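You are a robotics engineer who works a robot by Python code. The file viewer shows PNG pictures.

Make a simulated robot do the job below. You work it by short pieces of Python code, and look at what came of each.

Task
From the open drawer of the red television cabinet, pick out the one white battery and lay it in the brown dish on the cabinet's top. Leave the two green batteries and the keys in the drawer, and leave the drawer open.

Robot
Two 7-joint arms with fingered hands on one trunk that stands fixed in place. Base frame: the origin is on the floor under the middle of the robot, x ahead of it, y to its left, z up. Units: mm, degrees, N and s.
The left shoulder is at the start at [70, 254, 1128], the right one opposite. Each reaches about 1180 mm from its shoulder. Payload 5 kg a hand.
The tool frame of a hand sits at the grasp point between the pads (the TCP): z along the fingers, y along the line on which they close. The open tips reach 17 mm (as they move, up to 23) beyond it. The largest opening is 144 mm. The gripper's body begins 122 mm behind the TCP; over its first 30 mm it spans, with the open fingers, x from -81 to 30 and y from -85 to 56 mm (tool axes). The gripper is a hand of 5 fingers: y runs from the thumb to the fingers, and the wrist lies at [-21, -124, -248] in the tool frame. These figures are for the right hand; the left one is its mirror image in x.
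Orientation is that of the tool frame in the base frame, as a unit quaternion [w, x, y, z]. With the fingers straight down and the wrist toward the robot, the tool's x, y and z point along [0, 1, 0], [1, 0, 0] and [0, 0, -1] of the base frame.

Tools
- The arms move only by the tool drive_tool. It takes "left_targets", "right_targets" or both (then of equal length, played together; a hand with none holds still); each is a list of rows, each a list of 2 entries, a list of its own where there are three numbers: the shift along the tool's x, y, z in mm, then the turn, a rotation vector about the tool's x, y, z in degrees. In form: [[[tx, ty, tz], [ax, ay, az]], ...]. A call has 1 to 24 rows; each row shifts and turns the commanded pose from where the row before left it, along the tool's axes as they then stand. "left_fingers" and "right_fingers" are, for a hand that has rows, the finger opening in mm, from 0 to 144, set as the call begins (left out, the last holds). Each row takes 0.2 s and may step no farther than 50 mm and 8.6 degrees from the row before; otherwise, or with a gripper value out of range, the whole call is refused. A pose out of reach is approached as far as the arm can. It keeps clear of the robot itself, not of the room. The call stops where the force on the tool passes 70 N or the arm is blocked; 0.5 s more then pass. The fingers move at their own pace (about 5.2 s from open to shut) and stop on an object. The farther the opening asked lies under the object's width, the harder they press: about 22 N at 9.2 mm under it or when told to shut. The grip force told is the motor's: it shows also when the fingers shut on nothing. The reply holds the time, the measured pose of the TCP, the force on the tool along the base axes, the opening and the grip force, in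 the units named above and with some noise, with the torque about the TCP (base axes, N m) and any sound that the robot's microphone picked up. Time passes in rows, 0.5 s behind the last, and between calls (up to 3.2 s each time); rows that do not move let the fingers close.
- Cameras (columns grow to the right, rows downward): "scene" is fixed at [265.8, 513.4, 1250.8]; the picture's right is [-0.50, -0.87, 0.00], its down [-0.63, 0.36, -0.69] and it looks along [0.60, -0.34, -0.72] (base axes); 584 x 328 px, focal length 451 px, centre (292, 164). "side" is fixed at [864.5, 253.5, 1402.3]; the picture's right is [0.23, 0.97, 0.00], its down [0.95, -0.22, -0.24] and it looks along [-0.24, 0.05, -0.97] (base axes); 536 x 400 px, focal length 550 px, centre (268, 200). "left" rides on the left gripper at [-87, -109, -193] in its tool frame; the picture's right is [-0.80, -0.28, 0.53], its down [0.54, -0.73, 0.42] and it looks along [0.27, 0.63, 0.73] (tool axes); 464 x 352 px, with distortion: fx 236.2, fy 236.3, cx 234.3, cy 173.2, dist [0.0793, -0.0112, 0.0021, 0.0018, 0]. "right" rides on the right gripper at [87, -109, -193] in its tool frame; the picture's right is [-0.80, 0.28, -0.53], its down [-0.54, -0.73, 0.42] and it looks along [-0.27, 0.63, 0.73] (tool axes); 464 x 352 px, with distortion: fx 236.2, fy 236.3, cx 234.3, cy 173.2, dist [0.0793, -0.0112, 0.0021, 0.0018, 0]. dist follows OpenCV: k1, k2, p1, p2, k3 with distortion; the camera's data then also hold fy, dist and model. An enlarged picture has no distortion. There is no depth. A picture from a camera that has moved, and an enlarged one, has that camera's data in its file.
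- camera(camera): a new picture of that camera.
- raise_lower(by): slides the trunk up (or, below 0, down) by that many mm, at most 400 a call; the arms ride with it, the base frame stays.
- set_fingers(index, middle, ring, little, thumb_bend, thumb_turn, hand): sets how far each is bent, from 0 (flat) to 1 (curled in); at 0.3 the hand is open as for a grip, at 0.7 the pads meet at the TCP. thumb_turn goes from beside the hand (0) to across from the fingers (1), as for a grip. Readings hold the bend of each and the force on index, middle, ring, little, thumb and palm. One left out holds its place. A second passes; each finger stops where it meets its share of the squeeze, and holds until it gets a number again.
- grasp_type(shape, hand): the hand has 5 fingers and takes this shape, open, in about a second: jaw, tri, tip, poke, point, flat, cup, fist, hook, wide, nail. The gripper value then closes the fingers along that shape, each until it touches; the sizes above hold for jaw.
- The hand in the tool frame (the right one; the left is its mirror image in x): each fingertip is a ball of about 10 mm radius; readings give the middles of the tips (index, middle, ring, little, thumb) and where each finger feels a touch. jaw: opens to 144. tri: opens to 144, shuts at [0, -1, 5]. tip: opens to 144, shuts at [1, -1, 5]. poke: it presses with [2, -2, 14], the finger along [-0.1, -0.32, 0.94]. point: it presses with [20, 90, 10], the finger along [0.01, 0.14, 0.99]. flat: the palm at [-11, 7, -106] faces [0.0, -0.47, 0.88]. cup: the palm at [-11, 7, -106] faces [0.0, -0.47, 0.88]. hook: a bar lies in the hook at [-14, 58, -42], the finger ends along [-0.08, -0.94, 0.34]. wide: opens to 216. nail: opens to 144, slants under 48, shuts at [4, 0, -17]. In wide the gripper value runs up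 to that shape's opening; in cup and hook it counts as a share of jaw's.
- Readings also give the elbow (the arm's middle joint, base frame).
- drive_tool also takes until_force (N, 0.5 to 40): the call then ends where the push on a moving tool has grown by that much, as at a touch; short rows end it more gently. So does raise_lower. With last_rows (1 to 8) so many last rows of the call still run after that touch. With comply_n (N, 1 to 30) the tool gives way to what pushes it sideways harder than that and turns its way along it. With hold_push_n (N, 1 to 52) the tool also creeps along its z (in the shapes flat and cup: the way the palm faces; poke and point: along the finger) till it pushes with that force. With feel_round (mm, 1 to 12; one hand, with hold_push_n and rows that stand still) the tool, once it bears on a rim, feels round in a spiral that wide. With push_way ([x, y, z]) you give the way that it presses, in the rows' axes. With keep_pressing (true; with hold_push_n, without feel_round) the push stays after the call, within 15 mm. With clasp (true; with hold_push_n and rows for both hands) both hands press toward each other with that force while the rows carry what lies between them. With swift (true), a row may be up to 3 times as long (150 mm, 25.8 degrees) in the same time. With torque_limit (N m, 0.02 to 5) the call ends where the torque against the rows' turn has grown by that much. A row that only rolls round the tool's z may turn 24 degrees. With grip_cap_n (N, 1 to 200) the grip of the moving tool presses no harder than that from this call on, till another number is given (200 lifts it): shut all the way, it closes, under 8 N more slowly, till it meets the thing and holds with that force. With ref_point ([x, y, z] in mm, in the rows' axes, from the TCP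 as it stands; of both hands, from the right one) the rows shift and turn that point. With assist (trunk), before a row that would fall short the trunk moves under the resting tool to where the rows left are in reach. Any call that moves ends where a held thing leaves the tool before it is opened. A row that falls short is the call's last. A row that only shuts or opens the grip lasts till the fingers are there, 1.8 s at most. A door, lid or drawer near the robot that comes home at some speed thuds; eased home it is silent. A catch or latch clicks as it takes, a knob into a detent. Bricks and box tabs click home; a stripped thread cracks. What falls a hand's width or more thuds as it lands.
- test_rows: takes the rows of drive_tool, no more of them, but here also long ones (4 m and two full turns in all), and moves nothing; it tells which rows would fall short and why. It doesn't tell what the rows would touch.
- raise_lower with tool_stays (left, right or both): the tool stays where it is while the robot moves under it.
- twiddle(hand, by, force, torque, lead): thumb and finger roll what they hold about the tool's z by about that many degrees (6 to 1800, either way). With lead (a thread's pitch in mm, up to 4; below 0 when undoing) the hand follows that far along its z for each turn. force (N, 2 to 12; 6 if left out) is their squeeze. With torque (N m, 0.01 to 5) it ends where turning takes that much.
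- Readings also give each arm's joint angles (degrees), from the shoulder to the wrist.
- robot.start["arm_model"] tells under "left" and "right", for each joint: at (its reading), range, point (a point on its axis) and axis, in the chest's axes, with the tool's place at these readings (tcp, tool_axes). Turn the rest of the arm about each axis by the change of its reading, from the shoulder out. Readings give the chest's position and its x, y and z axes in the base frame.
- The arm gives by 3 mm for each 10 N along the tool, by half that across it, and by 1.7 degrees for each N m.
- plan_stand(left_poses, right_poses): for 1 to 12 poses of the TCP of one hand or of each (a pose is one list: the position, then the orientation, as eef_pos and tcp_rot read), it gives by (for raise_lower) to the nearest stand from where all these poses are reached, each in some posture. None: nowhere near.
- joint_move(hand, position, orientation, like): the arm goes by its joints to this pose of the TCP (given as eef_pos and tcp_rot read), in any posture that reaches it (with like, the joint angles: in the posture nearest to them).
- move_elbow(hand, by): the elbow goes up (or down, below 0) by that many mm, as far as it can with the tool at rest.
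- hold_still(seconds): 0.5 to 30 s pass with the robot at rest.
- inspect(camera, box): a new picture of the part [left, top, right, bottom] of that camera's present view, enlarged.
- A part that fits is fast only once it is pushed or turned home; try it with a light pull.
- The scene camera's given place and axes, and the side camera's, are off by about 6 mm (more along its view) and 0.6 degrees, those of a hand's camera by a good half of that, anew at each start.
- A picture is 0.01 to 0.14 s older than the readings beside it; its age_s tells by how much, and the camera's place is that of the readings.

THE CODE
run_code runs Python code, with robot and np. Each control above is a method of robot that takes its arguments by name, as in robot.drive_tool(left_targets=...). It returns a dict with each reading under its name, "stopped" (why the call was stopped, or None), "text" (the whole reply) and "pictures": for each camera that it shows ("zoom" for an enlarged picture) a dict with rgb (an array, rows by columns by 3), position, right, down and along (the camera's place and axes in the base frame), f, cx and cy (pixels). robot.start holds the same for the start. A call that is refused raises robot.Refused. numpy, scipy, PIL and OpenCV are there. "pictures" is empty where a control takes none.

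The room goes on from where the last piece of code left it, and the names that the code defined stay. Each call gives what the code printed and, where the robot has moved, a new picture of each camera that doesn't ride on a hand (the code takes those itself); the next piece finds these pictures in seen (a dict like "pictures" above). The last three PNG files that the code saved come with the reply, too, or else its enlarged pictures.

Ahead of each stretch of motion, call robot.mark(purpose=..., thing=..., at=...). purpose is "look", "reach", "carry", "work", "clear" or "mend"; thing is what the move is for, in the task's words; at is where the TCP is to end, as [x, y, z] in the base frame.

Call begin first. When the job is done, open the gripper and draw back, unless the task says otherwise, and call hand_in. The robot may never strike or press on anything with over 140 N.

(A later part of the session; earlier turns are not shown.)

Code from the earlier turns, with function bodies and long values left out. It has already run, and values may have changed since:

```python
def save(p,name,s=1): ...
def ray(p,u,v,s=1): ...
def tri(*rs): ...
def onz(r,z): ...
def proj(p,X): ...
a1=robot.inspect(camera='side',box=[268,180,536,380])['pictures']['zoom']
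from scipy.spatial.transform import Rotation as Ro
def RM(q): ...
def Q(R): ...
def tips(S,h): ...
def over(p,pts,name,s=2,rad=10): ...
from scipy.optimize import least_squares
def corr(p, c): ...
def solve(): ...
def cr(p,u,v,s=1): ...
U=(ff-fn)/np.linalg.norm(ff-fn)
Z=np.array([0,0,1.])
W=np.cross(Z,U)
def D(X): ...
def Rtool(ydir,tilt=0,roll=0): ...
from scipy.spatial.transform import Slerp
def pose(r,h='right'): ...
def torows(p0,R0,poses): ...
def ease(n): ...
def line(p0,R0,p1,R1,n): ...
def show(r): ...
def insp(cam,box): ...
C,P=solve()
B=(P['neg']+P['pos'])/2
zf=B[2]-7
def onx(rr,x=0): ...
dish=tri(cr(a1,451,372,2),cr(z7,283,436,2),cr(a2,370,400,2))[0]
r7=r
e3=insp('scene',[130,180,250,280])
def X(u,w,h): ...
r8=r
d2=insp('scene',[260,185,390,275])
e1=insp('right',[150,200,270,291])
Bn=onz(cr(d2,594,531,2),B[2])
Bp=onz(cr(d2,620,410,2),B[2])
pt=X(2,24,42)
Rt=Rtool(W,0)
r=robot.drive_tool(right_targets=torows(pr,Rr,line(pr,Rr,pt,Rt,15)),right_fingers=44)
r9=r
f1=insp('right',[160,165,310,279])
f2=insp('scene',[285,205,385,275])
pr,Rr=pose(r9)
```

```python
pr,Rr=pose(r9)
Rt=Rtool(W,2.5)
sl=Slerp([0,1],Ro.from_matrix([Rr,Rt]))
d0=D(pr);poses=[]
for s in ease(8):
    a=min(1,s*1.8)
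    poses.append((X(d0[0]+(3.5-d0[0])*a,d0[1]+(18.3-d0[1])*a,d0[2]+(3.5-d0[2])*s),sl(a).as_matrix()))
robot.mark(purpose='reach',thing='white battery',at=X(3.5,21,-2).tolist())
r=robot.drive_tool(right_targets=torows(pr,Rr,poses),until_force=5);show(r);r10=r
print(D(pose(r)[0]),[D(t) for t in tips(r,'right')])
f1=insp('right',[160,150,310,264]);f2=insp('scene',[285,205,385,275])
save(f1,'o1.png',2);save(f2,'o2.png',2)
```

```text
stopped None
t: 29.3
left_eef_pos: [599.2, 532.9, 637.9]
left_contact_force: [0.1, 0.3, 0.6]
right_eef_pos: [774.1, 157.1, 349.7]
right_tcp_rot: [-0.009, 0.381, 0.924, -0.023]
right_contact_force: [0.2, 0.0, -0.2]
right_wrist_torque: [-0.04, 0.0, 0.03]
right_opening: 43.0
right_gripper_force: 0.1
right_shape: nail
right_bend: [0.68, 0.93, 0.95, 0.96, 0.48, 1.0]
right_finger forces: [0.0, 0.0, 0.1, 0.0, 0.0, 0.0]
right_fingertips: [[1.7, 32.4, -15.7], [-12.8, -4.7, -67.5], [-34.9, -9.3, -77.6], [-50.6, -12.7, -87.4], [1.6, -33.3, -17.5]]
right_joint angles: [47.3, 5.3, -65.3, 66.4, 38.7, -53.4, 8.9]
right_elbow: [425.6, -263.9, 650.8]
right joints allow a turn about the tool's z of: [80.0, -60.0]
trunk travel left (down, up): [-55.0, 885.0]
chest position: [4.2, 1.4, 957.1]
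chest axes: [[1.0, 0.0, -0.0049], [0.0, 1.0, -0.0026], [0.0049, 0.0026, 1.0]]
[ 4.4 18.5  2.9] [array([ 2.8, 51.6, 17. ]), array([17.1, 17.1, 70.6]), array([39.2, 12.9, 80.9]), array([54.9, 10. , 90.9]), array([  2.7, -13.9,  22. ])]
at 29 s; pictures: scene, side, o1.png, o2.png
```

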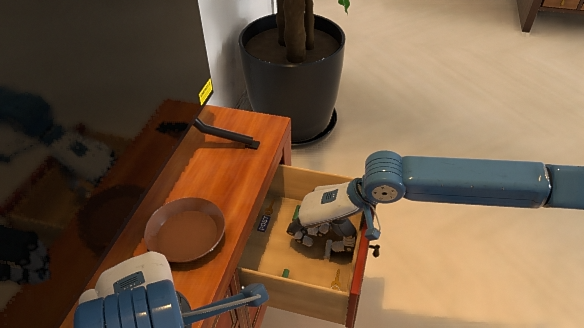

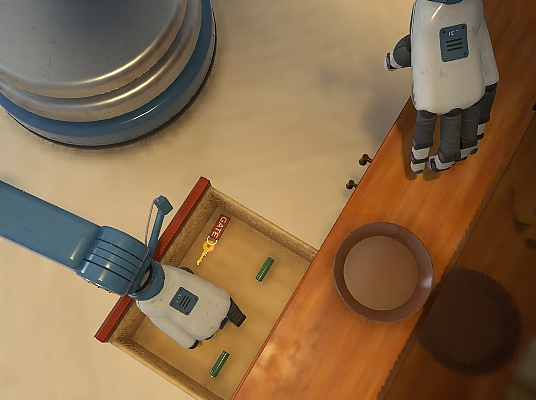

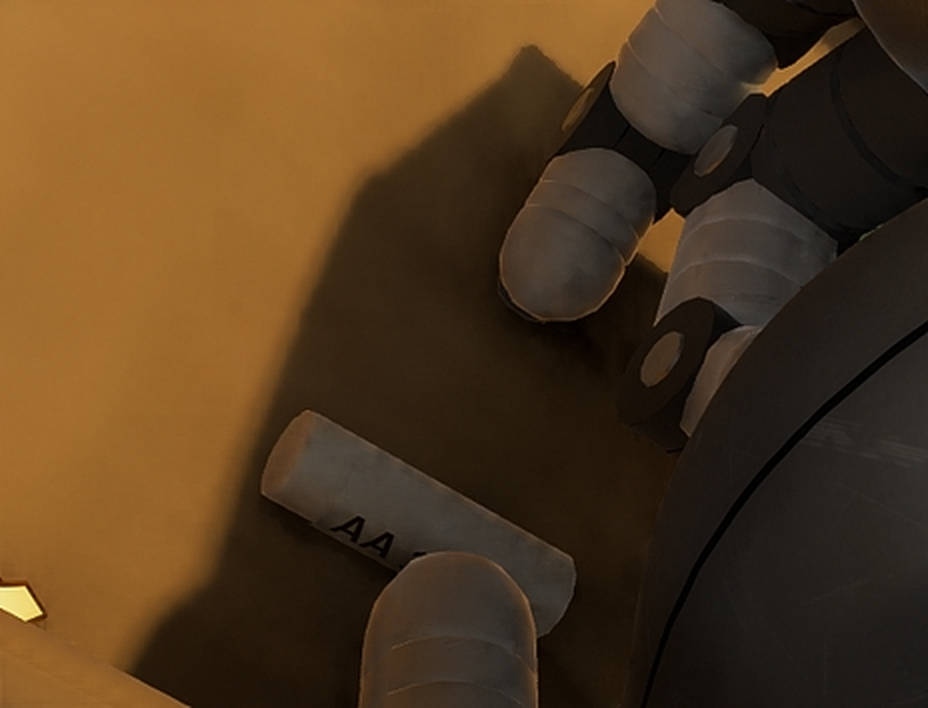

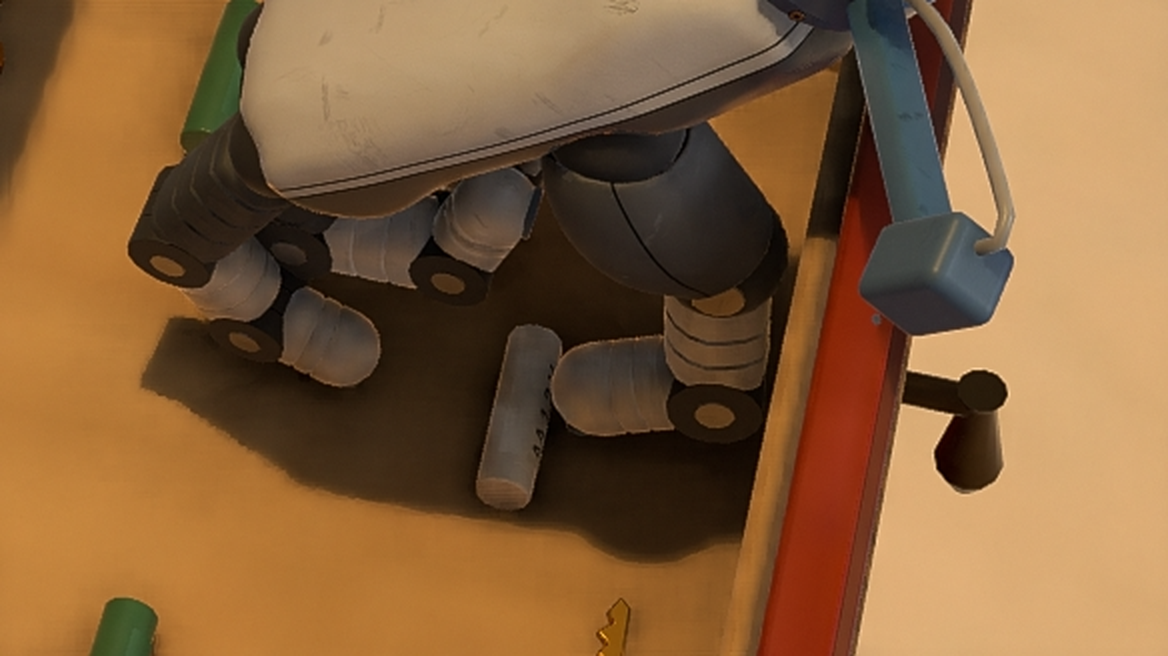

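```python
print(D(onz(cr(f1,285,454,2),B[2])),D(onz(cr(f1,553,596,2),B[2])))
pr,Rr=pose(r10)
poses=[(pr+(W*2-U*1.5-Z*3.5)*s,Rr@Ro.from_euler('x',-2.5*s,degrees=True).as_matrix()) for s in (1/3,2/3,1)]
rows=torows(pr,Rr,poses)+[[[0,0,0.8],[0,0,0]]]*7
r=robot.drive_tool(right_targets=rows,until_force=4);show(r);r11=r
print(D(pose(r)[0]),[D(t) for t in tips(r,'right')])
f1=insp('right',[160,150,310,264]);f2=insp('scene',[285,205,385,275])
save(f1,'o1.png',2);save(f2,'o2.png',2)
```

```text
[-24.2   1.4   7. ] [24.2  3.7  7. ]
stopped None
t: 31.5
left_eef_pos: [599.2, 532.9, 638.0]
left_contact_force: [-0.2, 0.2, 0.1]
right_eef_pos: [773.0, 158.5, 341.3]
right_tcp_rot: [-0.002, 0.38, 0.925, -0.003]
right_contact_force: [1.0, 0.8, 3.0]
right_wrist_torque: [0.07, -0.03, 0.03]
right_opening: 43.1
right_gripper_force: 0.0
right_shape: nail
right_bend: [0.69, 0.93, 0.95, 0.96, 0.48, 1.0]
right_finger forces: [2.6, 0.1, 0.0, 0.1, 0.0, 0.0]
right_fingertips: [[1.7, 32.4, -15.7], [-12.8, -4.7, -67.5], [-34.9, -9.3, -77.6], [-50.6, -12.7, -87.4], [1.6, -33.3, -17.5]]
right_touch: [[7.6, 26.4, -5.3], -, -, -, -]
right_joint angles: [45.9, 5.9, -65.0, 66.9, 37.6, -50.3, 8.9]
right_elbow: [418.7, -270.3, 639.9]
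right joints allow a turn about the tool's z of: [80.0, -60.0]
trunk travel left (down, up): [-55.0, 885.0]
chest position: [4.0, 1.3, 957.2]
chest axes: [[1.0, -0.0001, -0.0046], [0.0, 1.0, -0.0026], [0.0046, 0.0026, 1.0]]
[ 2.6 18.7 -5.5] [array([ 1. , 51.2, 10. ]), array([15.5, 14.5, 62. ]), array([37.6,  9.9, 72.1]), array([53.4,  6.6, 81.9]), array([  1.1, -14.5,  12.3])]
at 32 s; pictures: scene, side, o1.png, o2.png
```

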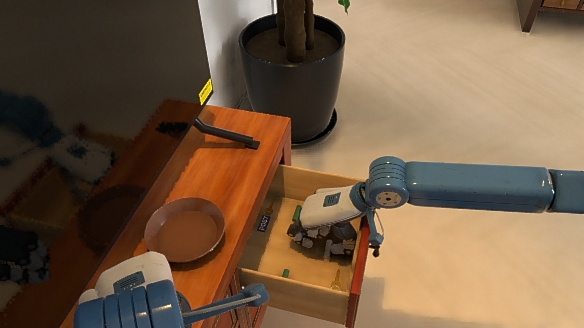

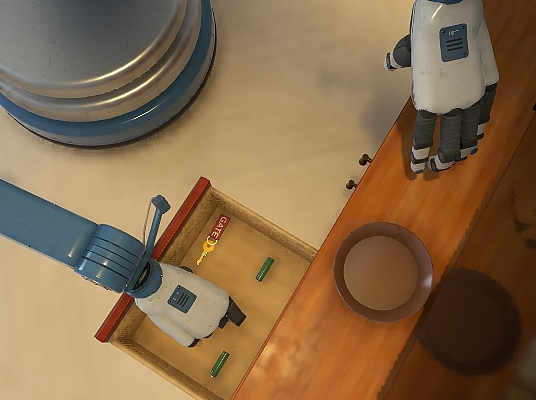

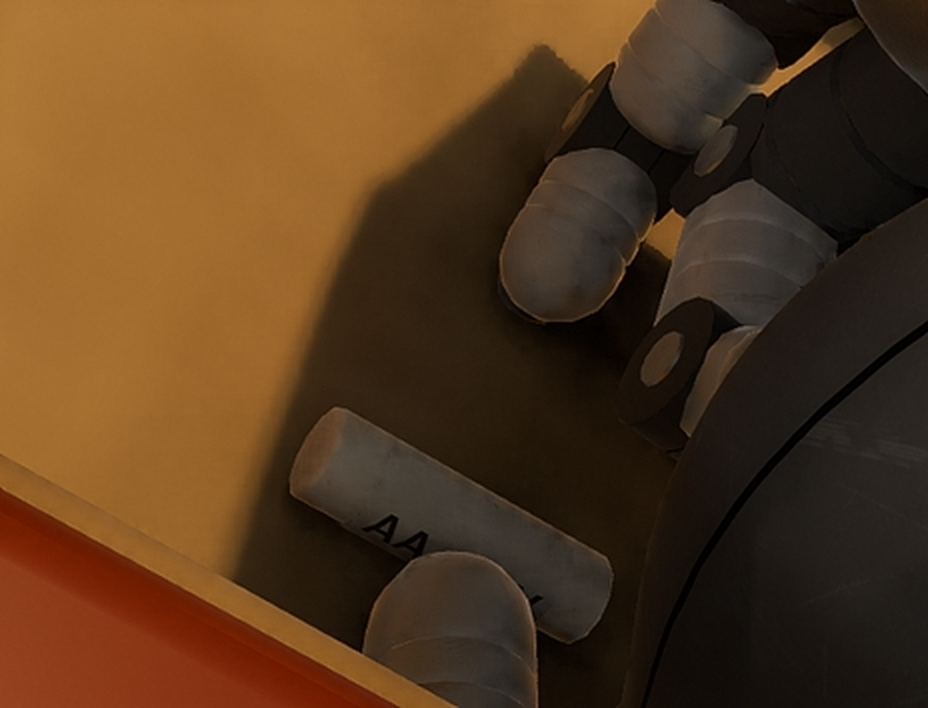

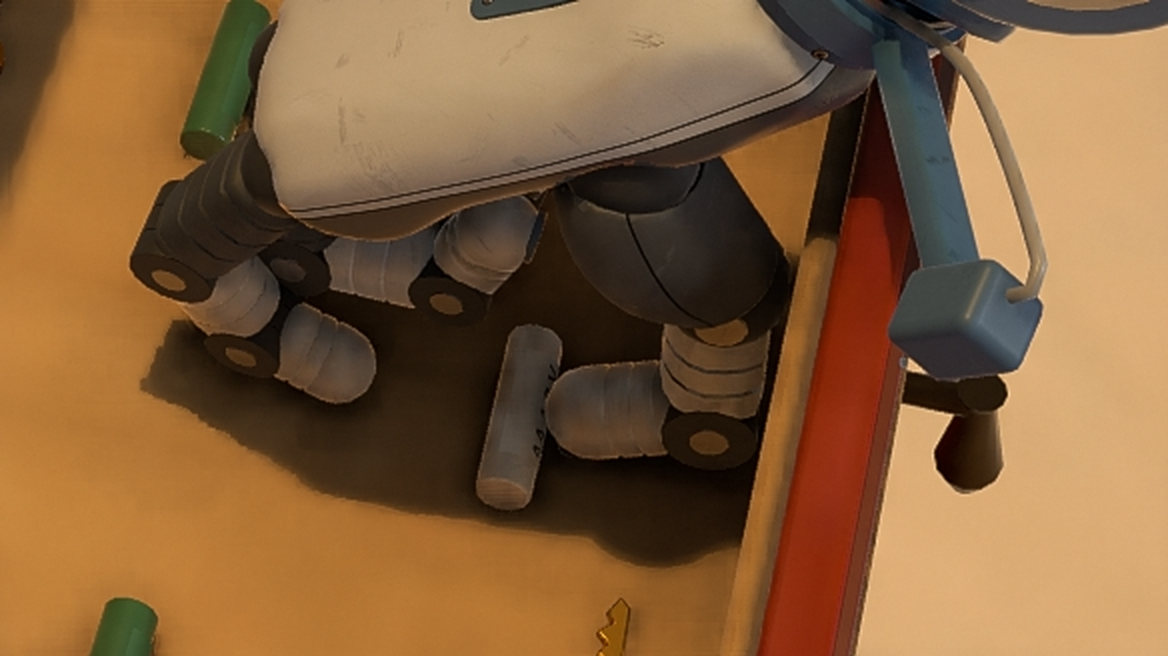

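```python
r=robot.drive_tool(right_targets=[[[0,0,0],[0,0,0]]]*4,right_fingers=0,grip_cap_n=5,hold_push_n=3);show(r);r12=r
print(D(pose(r)[0]),[D(t) for t in tips(r,'right')])
f1=insp('right',[185,160,305,251]);f2=insp('scene',[285,205,385,275])
save(f1,'o1.png',2);save(f2,'o2.png',2)
```

```text
stopped None
t: 34.6
left_eef_pos: [599.2, 532.9, 638.0]
left_contact_force: [0.7, -0.1, 0.2]
right_eef_pos: [773.9, 160.2, 341.3]
right_tcp_rot: [0.0, 0.38, 0.925, -0.002]
right_contact_force: [0.0, 0.2, 3.6]
right_mean force: [0.3, 0.58, 2.53]
right_wrist_torque: [0.02, 0.0, 0.02]
right_opening: 7.4
right_gripper_force: 5.0
right_shape: nail
right_bend: [0.74, 1.0, 1.0, 1.0, 0.52, 1.0]
right_finger forces: [7.4, 0.1, 0.0, 0.1, 4.7, 0.0]
right_fingertips: [[5.0, 12.5, -15.7], [-10.9, -3.1, -81.2], [-36.0, -8.4, -90.9], [-52.4, -9.2, -97.4], [2.6, -16.8, -17.0]]
right_touch: [[5.9, 5.2, -11.5], -, -, -, [2.9, -8.3, -14.6]]
right_joint angles: [45.9, 5.9, -65.0, 66.8, 37.6, -50.3, 8.9]
right_elbow: [418.7, -270.3, 639.9]
right joints allow a turn about the tool's z of: [80.0, -60.0]
trunk travel left (down, up): [-55.0, 885.0]
chest position: [3.9, 1.4, 957.2]
chest axes: [[1.0, 0.0, -0.0046], [0.0, 1.0, -0.0026], [0.0046, 0.0026, 1.0]]
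[ 2.1 20.5 -5.5] [array([-2.9, 33.1, 10.2]), array([12.9, 17.7, 75.7]), array([37.9, 12.5, 85.5]), array([54.3, 11.7, 92. ]), array([-0.5,  3.8, 11.6])]
at 35 s; pictures: scene, side, o1.png, o2.png
```

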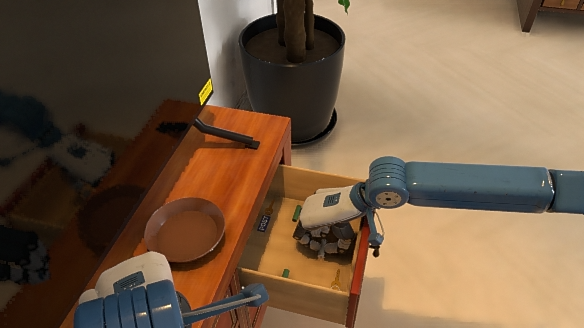

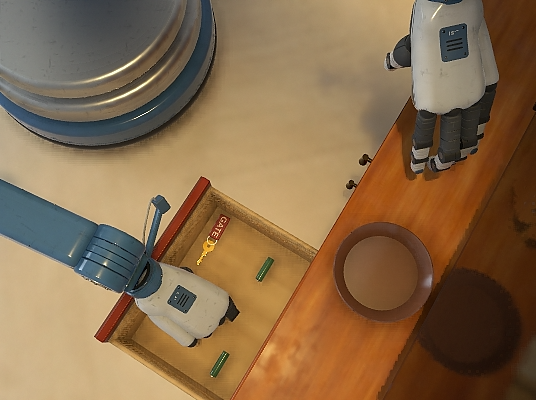

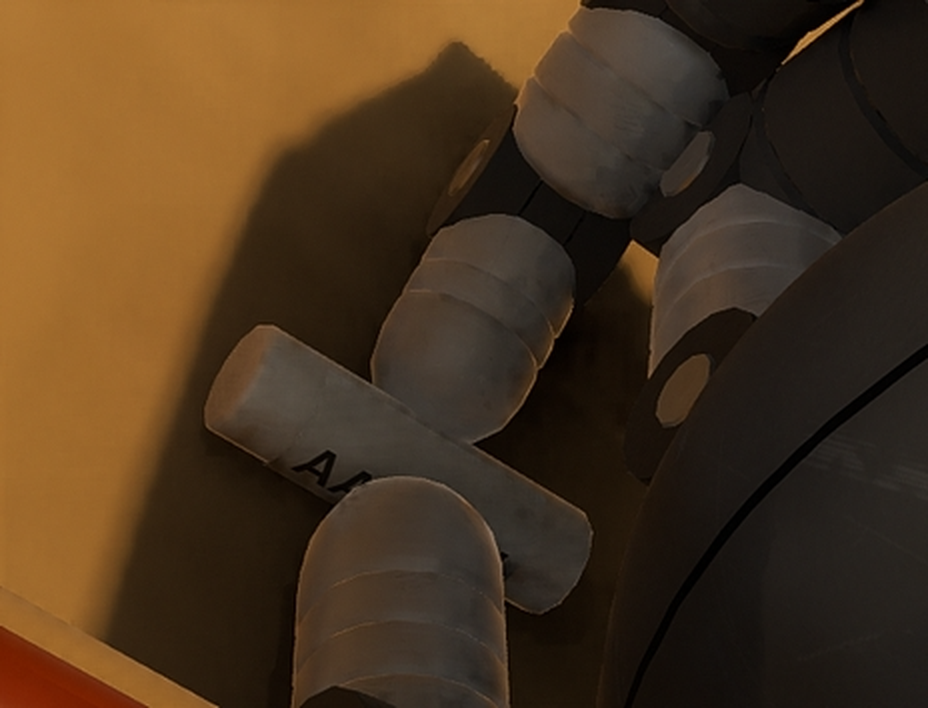

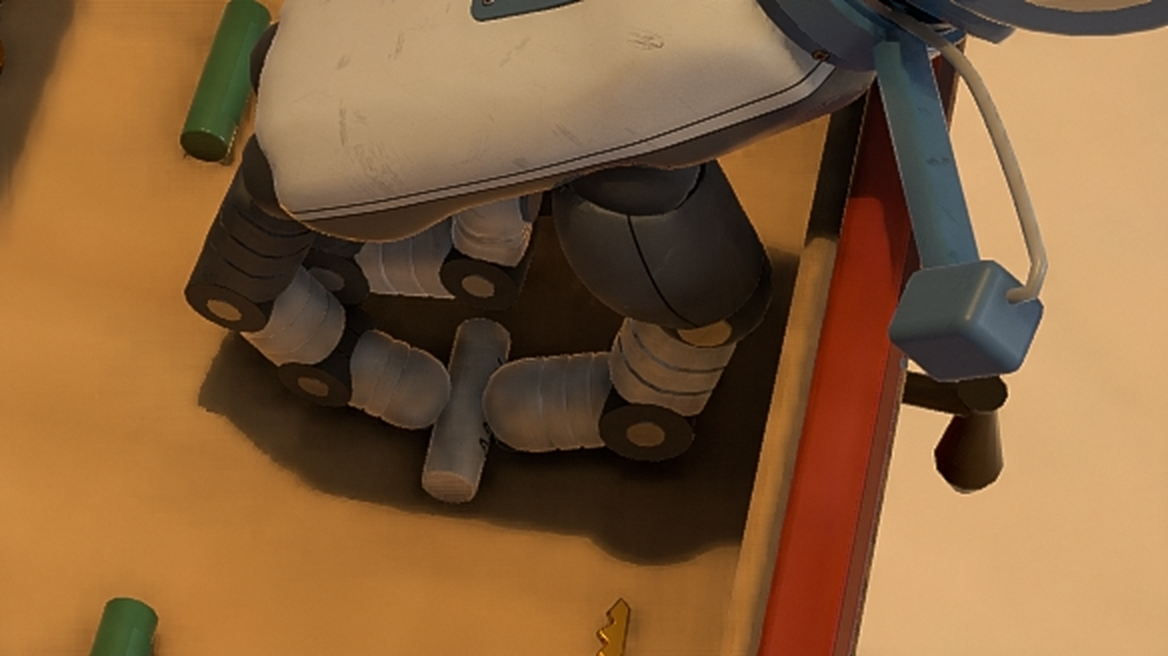

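```python
robot.mark(purpose='carry',thing='white battery',at=(dish+[0,0,0]).tolist())
r=robot.drive_tool(right_targets=[[[0,0,-4],[0,0,0]],[[0,0,-8],[0,0,0]],[[0,0.5,-8],[0,0,0]],[[0,1,-8],[0,0,0]]]);show(r);r13=r
g0=f1
g1=insp('right',[185,160,305,251]);f2=insp('scene',[285,205,385,275])
save(g1,'o1.png',2);save(f2,'o2.png',2)
```

```text
stopped None
t: 35.8
left_eef_pos: [599.2, 532.9, 638.0]
left_contact_force: [0.2, -0.1, -0.2]
right_eef_pos: [774.6, 160.0, 369.0]
right_tcp_rot: [-0.001, 0.38, 0.925, -0.003]
right_contact_force: [0.0, -0.1, -0.6]
right_wrist_torque: [0.0, 0.01, -0.02]
right_opening: 7.1
right_gripper_force: 5.0
right_shape: nail
right_bend: [0.74, 1.0, 1.0, 1.0, 0.52, 1.0]
right_finger forces: [4.1, 0.0, 0.1, 0.0, 4.0, 0.0]
right_fingertips: [[4.6, 12.1, -14.3], [-10.9, -3.1, -81.2], [-36.0, -8.4, -90.9], [-52.5, -8.7, -99.4], [2.6, -16.8, -17.0]]
right_touch: [[4.6, 4.6, -14.6], -, -, -, [2.9, -8.1, -14.3]]
right_joint angles: [46.9, 6.6, -64.3, 69.9, 37.7, -53.3, 9.9]
right_elbow: [420.7, -278.4, 647.6]
right joints allow a turn about the tool's z of: [80.0, -60.0]
trunk travel left (down, up): [-55.0, 885.0]
chest position: [4.1, 1.3, 957.1]
chest axes: [[1.0, 0.0, -0.0048], [0.0, 1.0, -0.0026], [0.0048, 0.0026, 1.0]]
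at 36 s; pictures: scene, side, o1.png, o2.png
```

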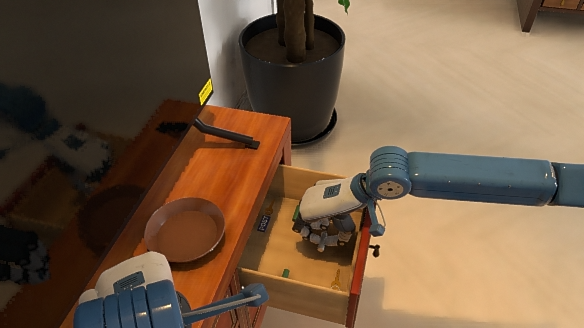

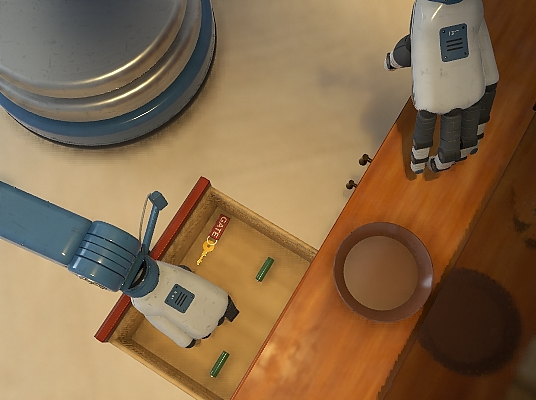

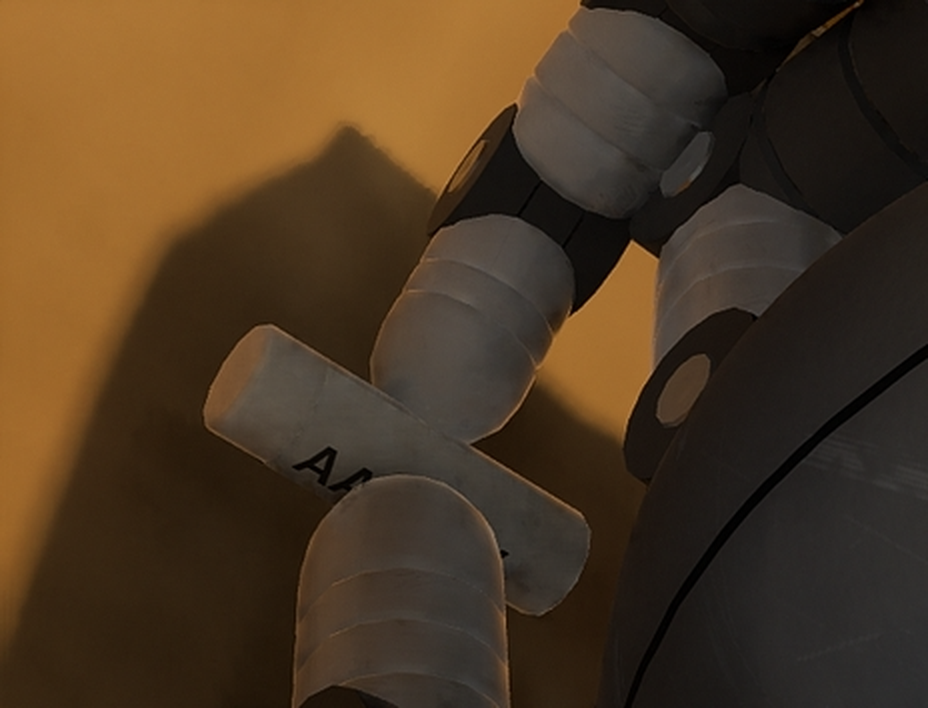

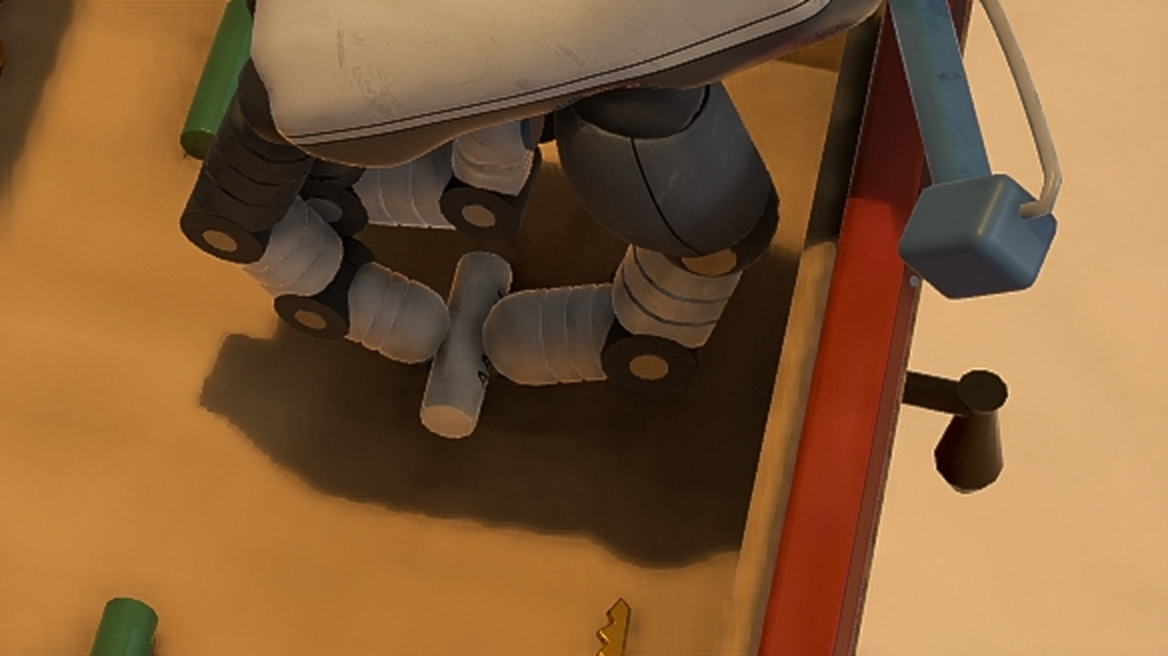

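```python
k1=insp('left',[230,60,400,189]);save(k1,'o1.png',2)
k2=insp('scene',[100,70,280,280]);save(k2,'o2.png',2)
pr,Rr=pose(r13)
for t in(-4,-6,-8,-10,-12):
    print(t,robot.test_rows(right_targets=torows(pr,Rr,[(X(0,40,270),Rtool(W,-3)),(X(-168,240,270),Rtool(W,t)),(X(-168,257,203),Rtool(W,t))]))['text'].split('right fingertips')[0])
```

```text
-4 right hand would fall short: row 3 (row 3: joint 2 at its end (1 is at the shoulder); short by 56.0 mm and 0.0 degrees; no clear posture reaches the last pose from here; it does with the tool turned by [21.0, -21.0, 0.0] degrees about the base axes; with assist the robot looks for a place from which the rows are in reach)

-6 right hand would fall short: row 3 (row 3: joint 2 at its end (1 is at the shoulder); short by 34.0 mm and 0.0 degrees; no clear posture reaches the last pose from here; it does with the tool turned by [21.0, -21.0, 0.0] degrees about the base axes; with assist the robot looks for a place from which the rows are in reach)

-8 right hand would fall short: row 3 (row 3: joint 2 at its end (1 is at the shoulder); short by 21.0 mm and 0.0 degrees; the last pose is in reach with the trunk moved by -50.0 mm; with assist the robot looks for a place from which the rows are in reach)

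-10 right hand would fall short: row 3 (row 3: the arm would meet the robot's body; short by 4.0 mm and 0.0 degrees; the last pose is in reach with the trunk moved by -50.0 mm; with assist the robot looks for a place from which the rows are in reach)

-12 every row is in reach
at 36 s; pictures: scene, side, o1.png, o2.png
```

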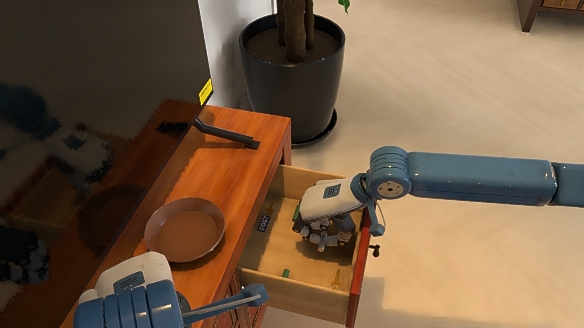

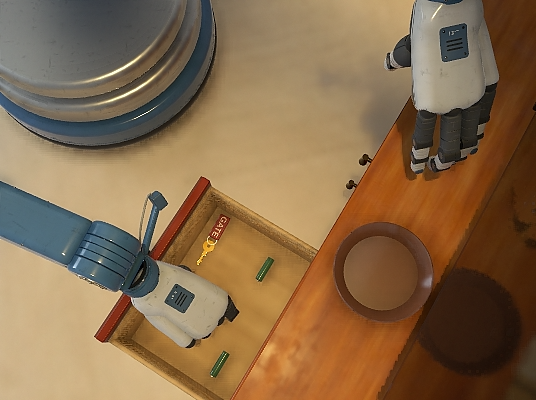

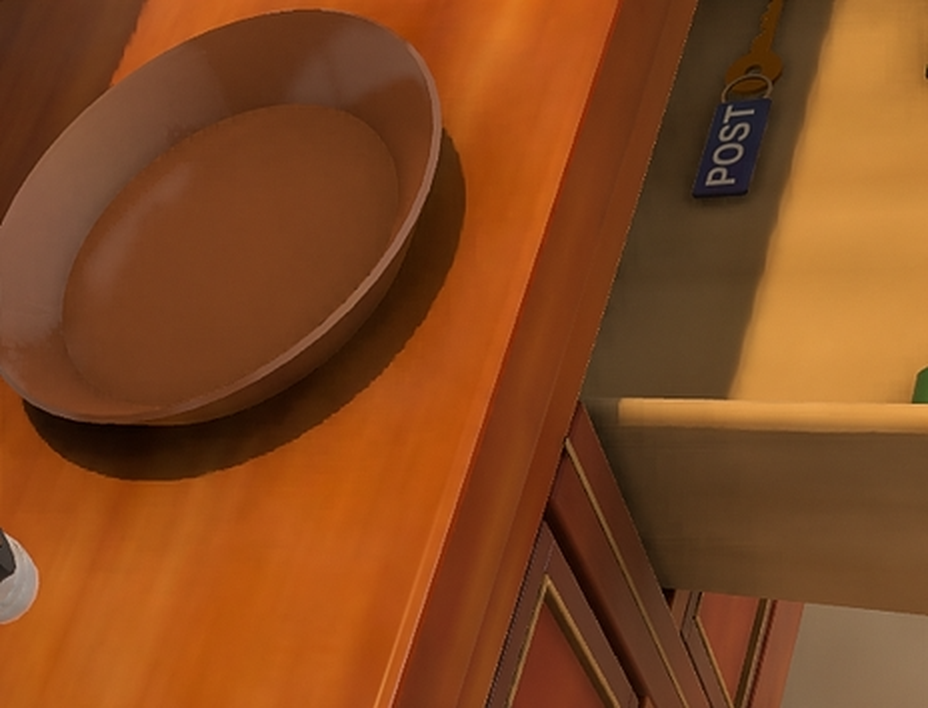

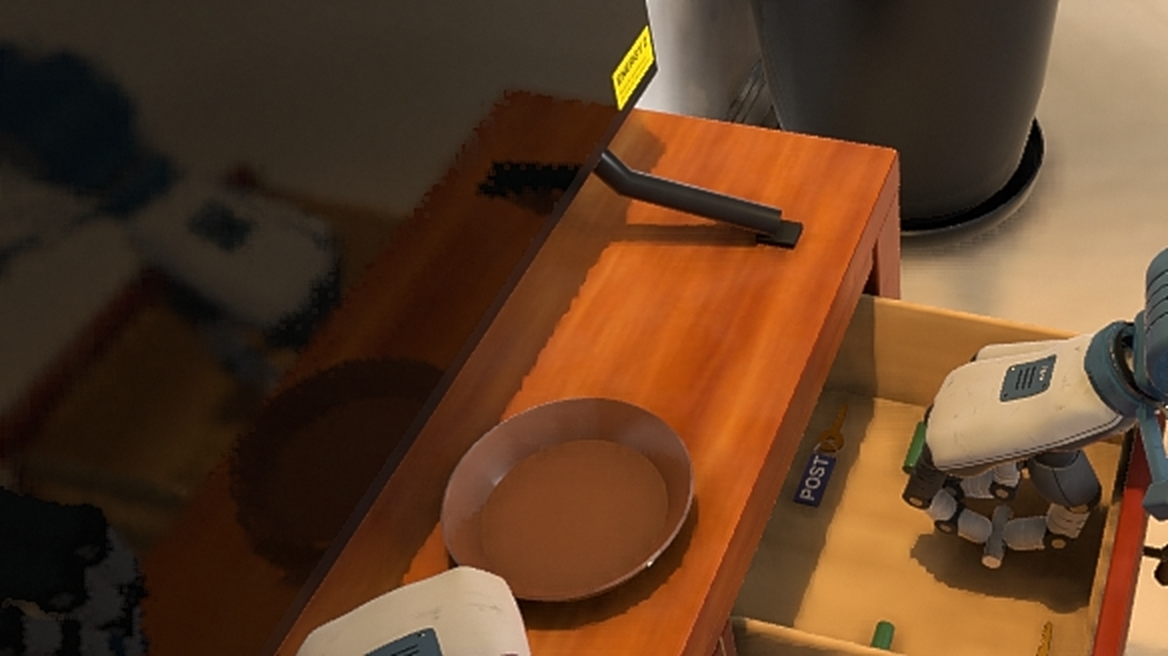

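```python
def fitcirc(pts,x0):
    def res(x): return [np.linalg.norm(onz(cr(*p,2),x[2])[:2]-x[:2])-x[3] for p in pts]
    s=least_squares(res,x0);return s.x,np.abs(s.fun).max()
rim=[(a1,261,350),(a1,662,385),(a1,455,168),(a1,470,571),(a1,320,510),(a1,602,228),(e3,590,113),(e3,815,285),(e3,283,360),(e3,520,540),(e3,400,172),(e3,735,456),(k1,310,9),(k1,442,120),(k1,90,422),(k1,110,88),(k1,330,335)]
flo=[(a1,303,370),(a1,599,375),(a1,447,223),(a1,455,521),(e3,592,202),(e3,760,325),(e3,370,385),(e3,420,273),(k1,290,104),(k1,399,190),(k1,63,330),(k1,150,163)]
cR,e=fitcirc(rim,[811,445,575,75]);print(cR,e,D(cR[:3]))
cF,e=fitcirc(flo,[811,445,553,56]);print(cF,e,D(cF[:3]))
for zz in (600,620,630,640):
    print(zz,'TV',D(onz(cr(a1,932,0,2),zz)),D(onz(cr(a1,520,772,2),zz)),D(onz(cr(e3,360,0,2),zz)),D(onz(cr(e3,0,552,2),zz)))
def tst(u,w,t,yaw=0,roll=0,h=203):
    yd=Ro.from_euler('z',yaw,degrees=True).apply(W);Rt=Rtool(yd,t,roll)
    return robot.test_rows(right_targets=torows(pr,Rr,[(X(0,40,270),Rtool(W,-3)),(X(u,w-10,270),Rt),(X(u,w,h),Rt)]))['text'].split('right fingertips')[0][:130]
for a in[(-160,257,-10),(-150,257,-10),(-150,257,-8),(-150,250,-8),(-150,250,-8,20),(-160,250,-10,20),(-160,250,-10,-20),(-160,260,-12),(-160,264,-14)]: print(a,tst(*a))
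```

```text
[811.3 445.5 576.8  75. ] 1.3329002851336185 [-171.9  249.7  230.1]
[810.8 445.3 557.6  56.2] 1.478894951353979 [-172.1  249.2  210.8]
600 TV [-380.9  332.3  253.2] [-54.3 332.5 253.2] [-92.7 344.3 253.2] [-292.6  343.4  253.2]
620 TV [-371.5  327.9  273.2] [-53.  328.1 273.2] [-108.4  331.2  273.2] [-302.2  330.3  273.2]
630 TV [-366.7  325.7  283.2] [-52.4 325.8 283.2] [-116.3  324.7  283.2] [-307.   323.8  283.2]
640 TV [-362.   323.4  293.2] [-51.7 323.6 293.2] [-124.1  318.1  293.2] [-311.8  317.2  293.2]
(-160, 257, -10) every row is in reach

(-150, 257, -10) every row is in reach

(-150, 257, -8) right hand would fall short: row 3 (row 3: the arm would meet the robot's body; short by 18.0 mm and 0.0 degrees; the last pose is
(-150, 250, -8) every row is in reach

(-150, 250, -8, 20) right hand would fall short: row 3 (row 3: joint 2 at its end (1 is at the shoulder); short by 28.0 mm and 0.0 degrees; no clear p
(-160, 250, -10, 20) right hand would fall short: row 3 (row 3: the arm would meet the robot's body; short by 17.0 mm and 0.0 degrees; the last pose is
(-160, 250, -10, -20) right hand would fall short: row 3 (row 3: the arm would meet the robot's body; short by 31.0 mm and 0.0 degrees; no clear posture
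(-160, 260, -12) every row is in reach

(-160, 264, -14) every row is in reach
at 36 s; pictures: scene, side
```

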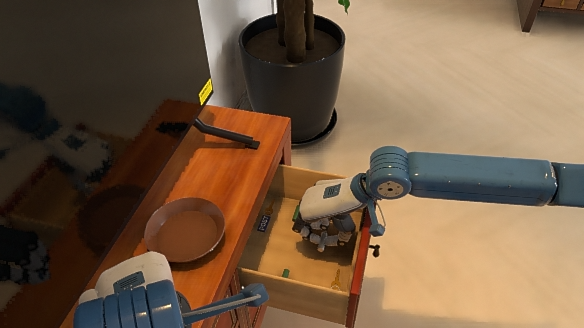

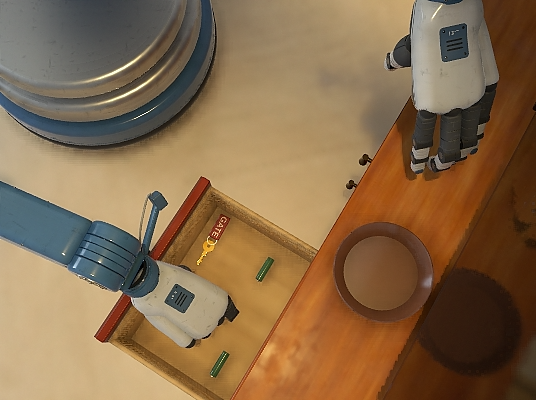

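```python
pr,Rr=pose(r13)
G={}
for n,uv,x in[('IP',(649,367),14),('IPout',(698,362),11),('iPIP',(219,239),17),('iPIPout',(180,228),13),('iDIP',(310,318),17),('back',(240,90),12)]:
    G[n]=onx(cr(f2,*uv,2),x);print(n,G[n])
from scipy.interpolate import BSpline
cp=np.array([D(pr),[0,28,120],[-8,38,240],[-70,110,290],[-150,215,285],[-164,250,262],[-164,254,226]],float)
k=3;kn=np.r_[[0]*k,np.linspace(0,1,len(cp)-k+1),[1]*k]
dense=BSpline(kn,cp,k)(np.linspace(0,1,1000));L=np.r_[0,np.cumsum(np.linalg.norm(np.diff(dense,axis=0),axis=1))]
Rp=Rtool(W,-11);sl=Slerp([0,1],Ro.from_matrix([Rr,Rp]))
poses=[]
for s in ease(24):
    d=np.array([np.interp(s*L[-1],L,dense[:,i]) for i in range(3)])
    a=np.clip((s-0.3)/0.5,0,1);a=a*a*(3-2*a)
    poses.append((X(*d),sl(a).as_matrix()))
    print(d,D(poses[-1][0]+poses[-1][1]@G['iPIPout']),D(poses[-1][0]+poses[-1][1]@G['IP']))
rows=torows(pr,Rr,poses)
print(max(np.linalg.norm(x[0]) for x in rows));print(robot.test_rows(right_targets=rows)['text'])
print(tst(-164,255,-11,h=207),tst(-164,258,-11,h=207))
```

```text
IP [ 14.  -50.1 -33.9]
IPout [ 11.  -61.4 -35.8]
iPIP [ 17.   56.2 -53.2]
iPIPout [ 13.   67.2 -48.8]
iDIP [ 17.   33.4 -28.7]
back [  12.    51.8 -106.3]
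[ 2.6 21.1 24.8] [-10.4  88.6  73.1] [-11.4 -28.9  59. ]
[ 2.4 21.6 32.2] [-10.6  89.1  80.5] [-11.6 -28.3  66.4]
[ 2.1 22.5 44. ] [-11.   90.   92.4] [-11.9 -27.4  78.2]
[ 1.5 23.7 59.8] [-11.5  91.2 108.2] [-12.5 -26.3  94. ]
[ 0.8 25.2 79.1] [-12.3  92.7 127.5] [-13.2 -24.7 113.3]
[ -0.3  27.1 101.5] [-13.3  94.7 149.9] [-14.3 -22.8 135.7]
[ -1.9  29.6 126.5] [-14.9  97.1 174.8] [-15.9 -20.3 160.7]
[ -4.3  32.9 153.5] [-17.3 100.4 201.9] [-18.3 -17.1 187.7]
[ -8.   37.6 182. ] [-21.  105.1 230.4] [-22.  -12.4 216.2]
[-14.1  44.9 210.9] [-27.1 111.8 260.1] [-28.1  -5.5 244.5]
[-24.2  56.8 238. ] [-37.3 122.5 288.7] [-38.3   5.6 270.3]
[-39.1  74.3 259.7] [-52.1 138.3 312.7] [-53.1  22.1 290.4]
[-57.2  96.  274. ] [-70.2 158.  329.3] [-71.2  42.7 302.7]
[-76.3 119.6 281.8] [-89.3 179.6 339.2] [-90.3  65.3 308.6]
[-94.9 143.4 285.2] [-107.9  201.7  344.4] [-108.9   88.3  310.4]
[-112.5  166.6  285.6] [-125.5  223.7  345.9] [-126.5  111.1  309.7]
[-128.4  188.7  283.5] [-141.4  245.4  344.2] [-142.4  133.   307.2]
[-142.1  209.3  279.3] [-155.1  266.   340. ] [-156.1  153.6  303. ]
[-152.9  227.6  272.2] [-165.9  284.3  332.9] [-166.9  172.   295.8]
[-159.8  241.5  260.7] [-172.8  298.2  321.4] [-173.8  185.8  284.4]
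[-162.8  249.1  247.2] [-175.8  305.8  307.9] [-176.8  193.5  270.9]
[-163.8  252.4  235.9] [-176.8  309.1  296.6] [-177.8  196.8  259.6]
[-164.   253.7  228.6] [-177.   310.4  289.3] [-178.   198.   252.3]
[-164.  254.  226.] [-177.   310.7  286.7] [-178.   198.3  249.7]
31.67951496691587
every row is in reach
right fingertips at the last pose, as now bent (base frame): [[823.0, 453.0, 589.0], [815.0, 421.0, 651.0], [827.0, 400.0, 660.0], [837.0, 387.0, 668.0], [804.0, 431.0, 587.0]]
every row is in reach
 every row is in reach
at 36 s; pictures: scene, side
```

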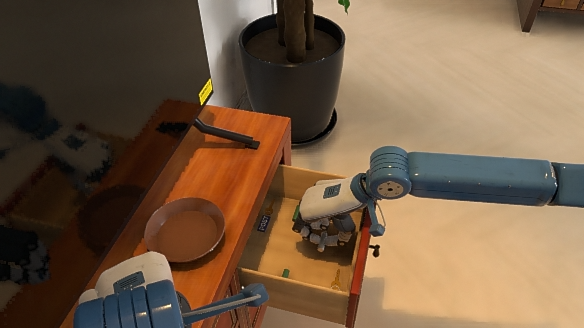

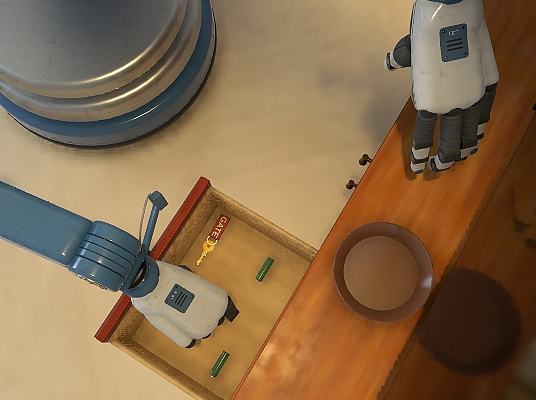

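```python
robot.mark(purpose='carry',thing='white battery',at=X(-164,255,209).tolist())
r=robot.drive_tool(right_targets=rows);show(r);r14=r
print(D(pose(r)[0]),[D(t) for t in tips(r,'right')])
g2=insp('right',[130,110,350,277]);save(g2,'o1.png',2)
k2=insp('scene',[125,165,265,275]);save(k2,'o2.png',2)
k1=insp('left',[190,20,360,149]);save(k1,'o3.png',2)
```

```text
stopped None
t: 41.7
left_eef_pos: [599.3, 532.9, 638.0]
left_contact_force: [0.2, -0.3, -0.2]
right_eef_pos: [819.2, 442.1, 573.1]
right_tcp_rot: [0.035, 0.379, 0.921, 0.088]
right_contact_force: [0.0, 0.1, -1.0]
right_wrist_torque: [-0.02, -0.01, -0.03]
right_opening: 6.8
right_gripper_force: 5.1
right_shape: nail
right_bend: [0.74, 1.0, 1.0, 1.0, 0.52, 1.0]
right_finger forces: [3.2, 0.0, 0.1, 0.0, 3.0, 0.0]
right_fingertips: [[4.0, 11.5, -16.5], [-10.9, -3.1, -81.2], [-36.0, -8.4, -90.9], [-52.5, -8.7, -99.4], [3.7, -15.9, -18.6]]
right_touch: [[2.4, 4.1, -11.4], -, -, -, [1.6, -8.2, -12.4]]
right_joint angles: [74.2, -20.0, -85.9, 42.1, 53.2, -40.0, 26.9]
right_elbow: [484.6, -58.2, 845.0]
right joints allow a turn about the tool's z of: [20.0, -10.0]
trunk travel left (down, up): [-55.0, 885.0]
chest position: [4.8, 2.1, 956.2]
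chest axes: [[1.0, 0.0, -0.0051], [0.0, 1.0, -0.0038], [0.0051, 0.0038, 1.0]]
[-163.9  252.8  226.3] [array([-167.8,  261. ,  244.7]), array([-152.8,  234.5,  305.5]), array([-127.7,  227.4,  313.9]), array([-111.2,  225.5,  322.2]), array([-167.6,  233.7,  241.6])]
at 42 s; pictures: scene, side, o1.png, o2.png, o3.png
```

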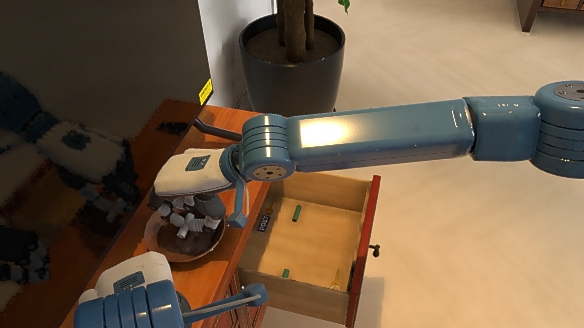

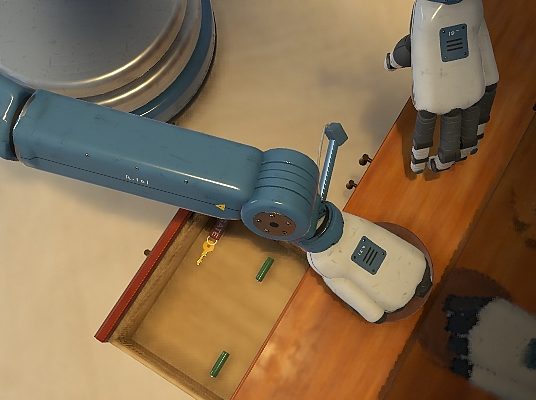

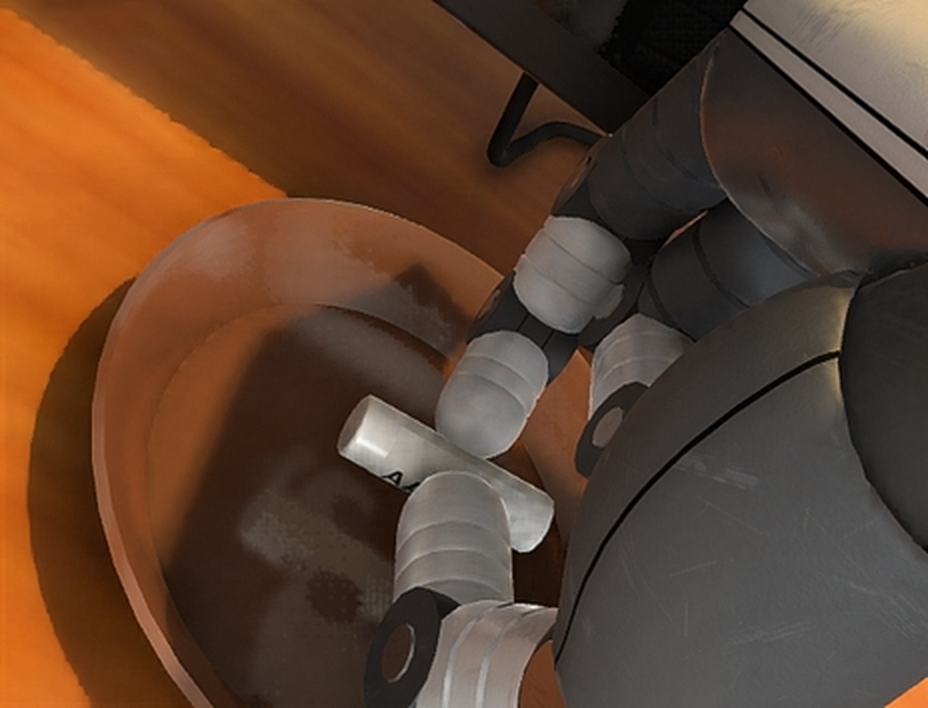

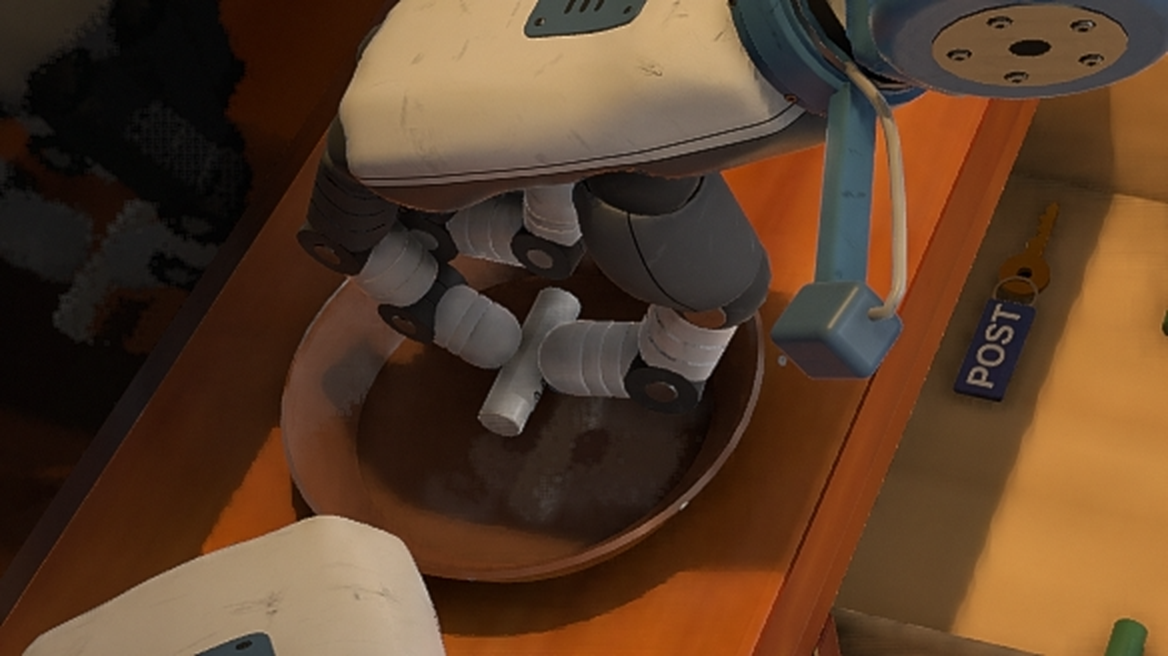

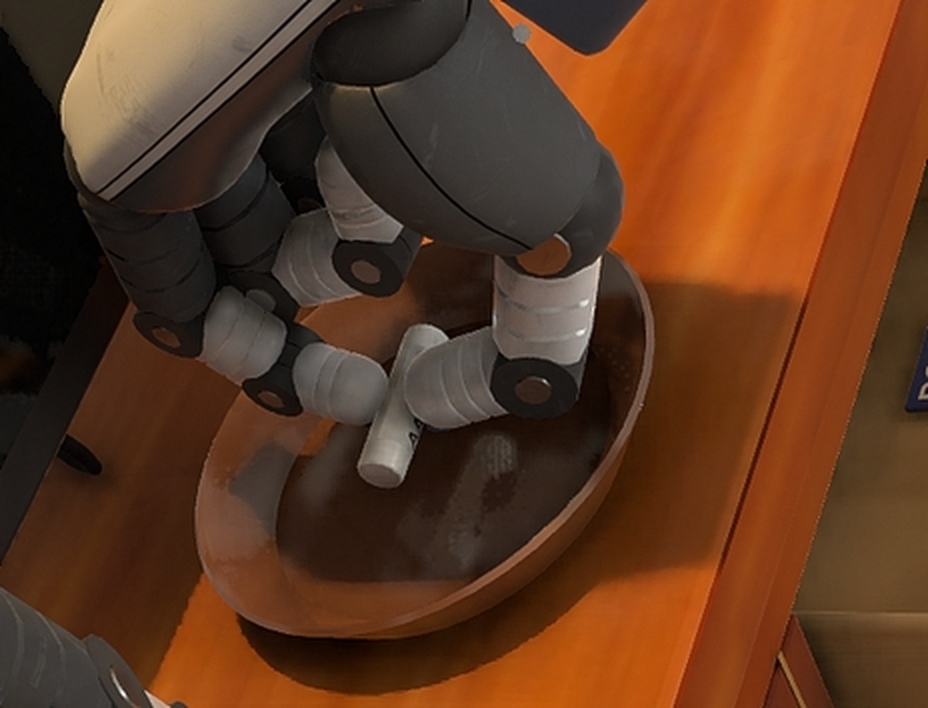

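```python
pr,Rr=pose(r14)
steps=[W*0.8-Z*4,W*0.8-Z*4.5,W*0.6-Z*4,-Z*2]+[-Z*1]*9
r=robot.drive_tool(right_targets=[[(Rr.T@s).tolist(),[0,0,0]] for s in steps],until_force=3);show(r);r15=r
print(D(pose(r)[0]),[D(t) for t in tips(r,'right')])
k2=insp('scene',[125,165,265,275]);save(k2,'o2.png',2)
k1=insp('left',[190,20,360,149]);save(k1,'o3.png',2)
```

```text
stopped stopped in row 10 (right hand): the force on the tool changed by as much as was asked; the commanded pose now lies on the row's line, as far along as the tool got
t: 44.2
left_eef_pos: [599.3, 532.9, 637.8]
left_contact_force: [0.4, -0.6, -0.4]
right_eef_pos: [820.8, 444.3, 554.8]
right_tcp_rot: [0.035, 0.379, 0.921, 0.089]
right_contact_force: [-0.2, 0.1, 0.3]
right_wrist_torque: [-0.01, -0.01, -0.01]
right_opening: 6.9
right_gripper_force: 5.4
right_shape: nail
right_bend: [0.74, 1.0, 1.0, 1.0, 0.52, 1.0]
right_finger forces: [4.2, 0.0, 0.0, 0.1, 3.6, 0.0]
right_fingertips: [[4.0, 11.5, -16.5], [-10.9, -3.1, -81.2], [-36.0, -8.4, -90.9], [-52.5, -8.7, -99.4], [3.7, -15.9, -18.6]]
right_touch: [[1.8, 4.3, -11.9], -, -, -, [1.8, -8.2, -12.8]]
right_joint angles: [72.9, -21.2, -85.9, 39.4, 53.1, -38.5, 25.5]
right_elbow: [475.5, -51.2, 833.4]
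right joints allow a turn about the tool's z of: [10.0, -10.0]
trunk travel left (down, up): [-55.0, 885.0]
chest position: [4.7, 2.1, 956.1]
chest axes: [[1.0, 0.0, -0.005], [0.0, 1.0, -0.0039], [0.005, 0.0039, 1.0]]
stopped in row 10 (right hand): the force on the tool changed by as much as was asked; the commanded pose now lies on the row's line, as far along as the tool got
[-164.3  255.5  208. ] [array([-168.2,  263.7,  226.4]), array([-153.2,  237. ,  287.1]), array([-128.1,  230. ,  295.5]), array([-111.5,  228. ,  303.8]), array([-168. ,  236.4,  223.3])]
at 44 s; pictures: scene, side, o2.png, o3.png
```

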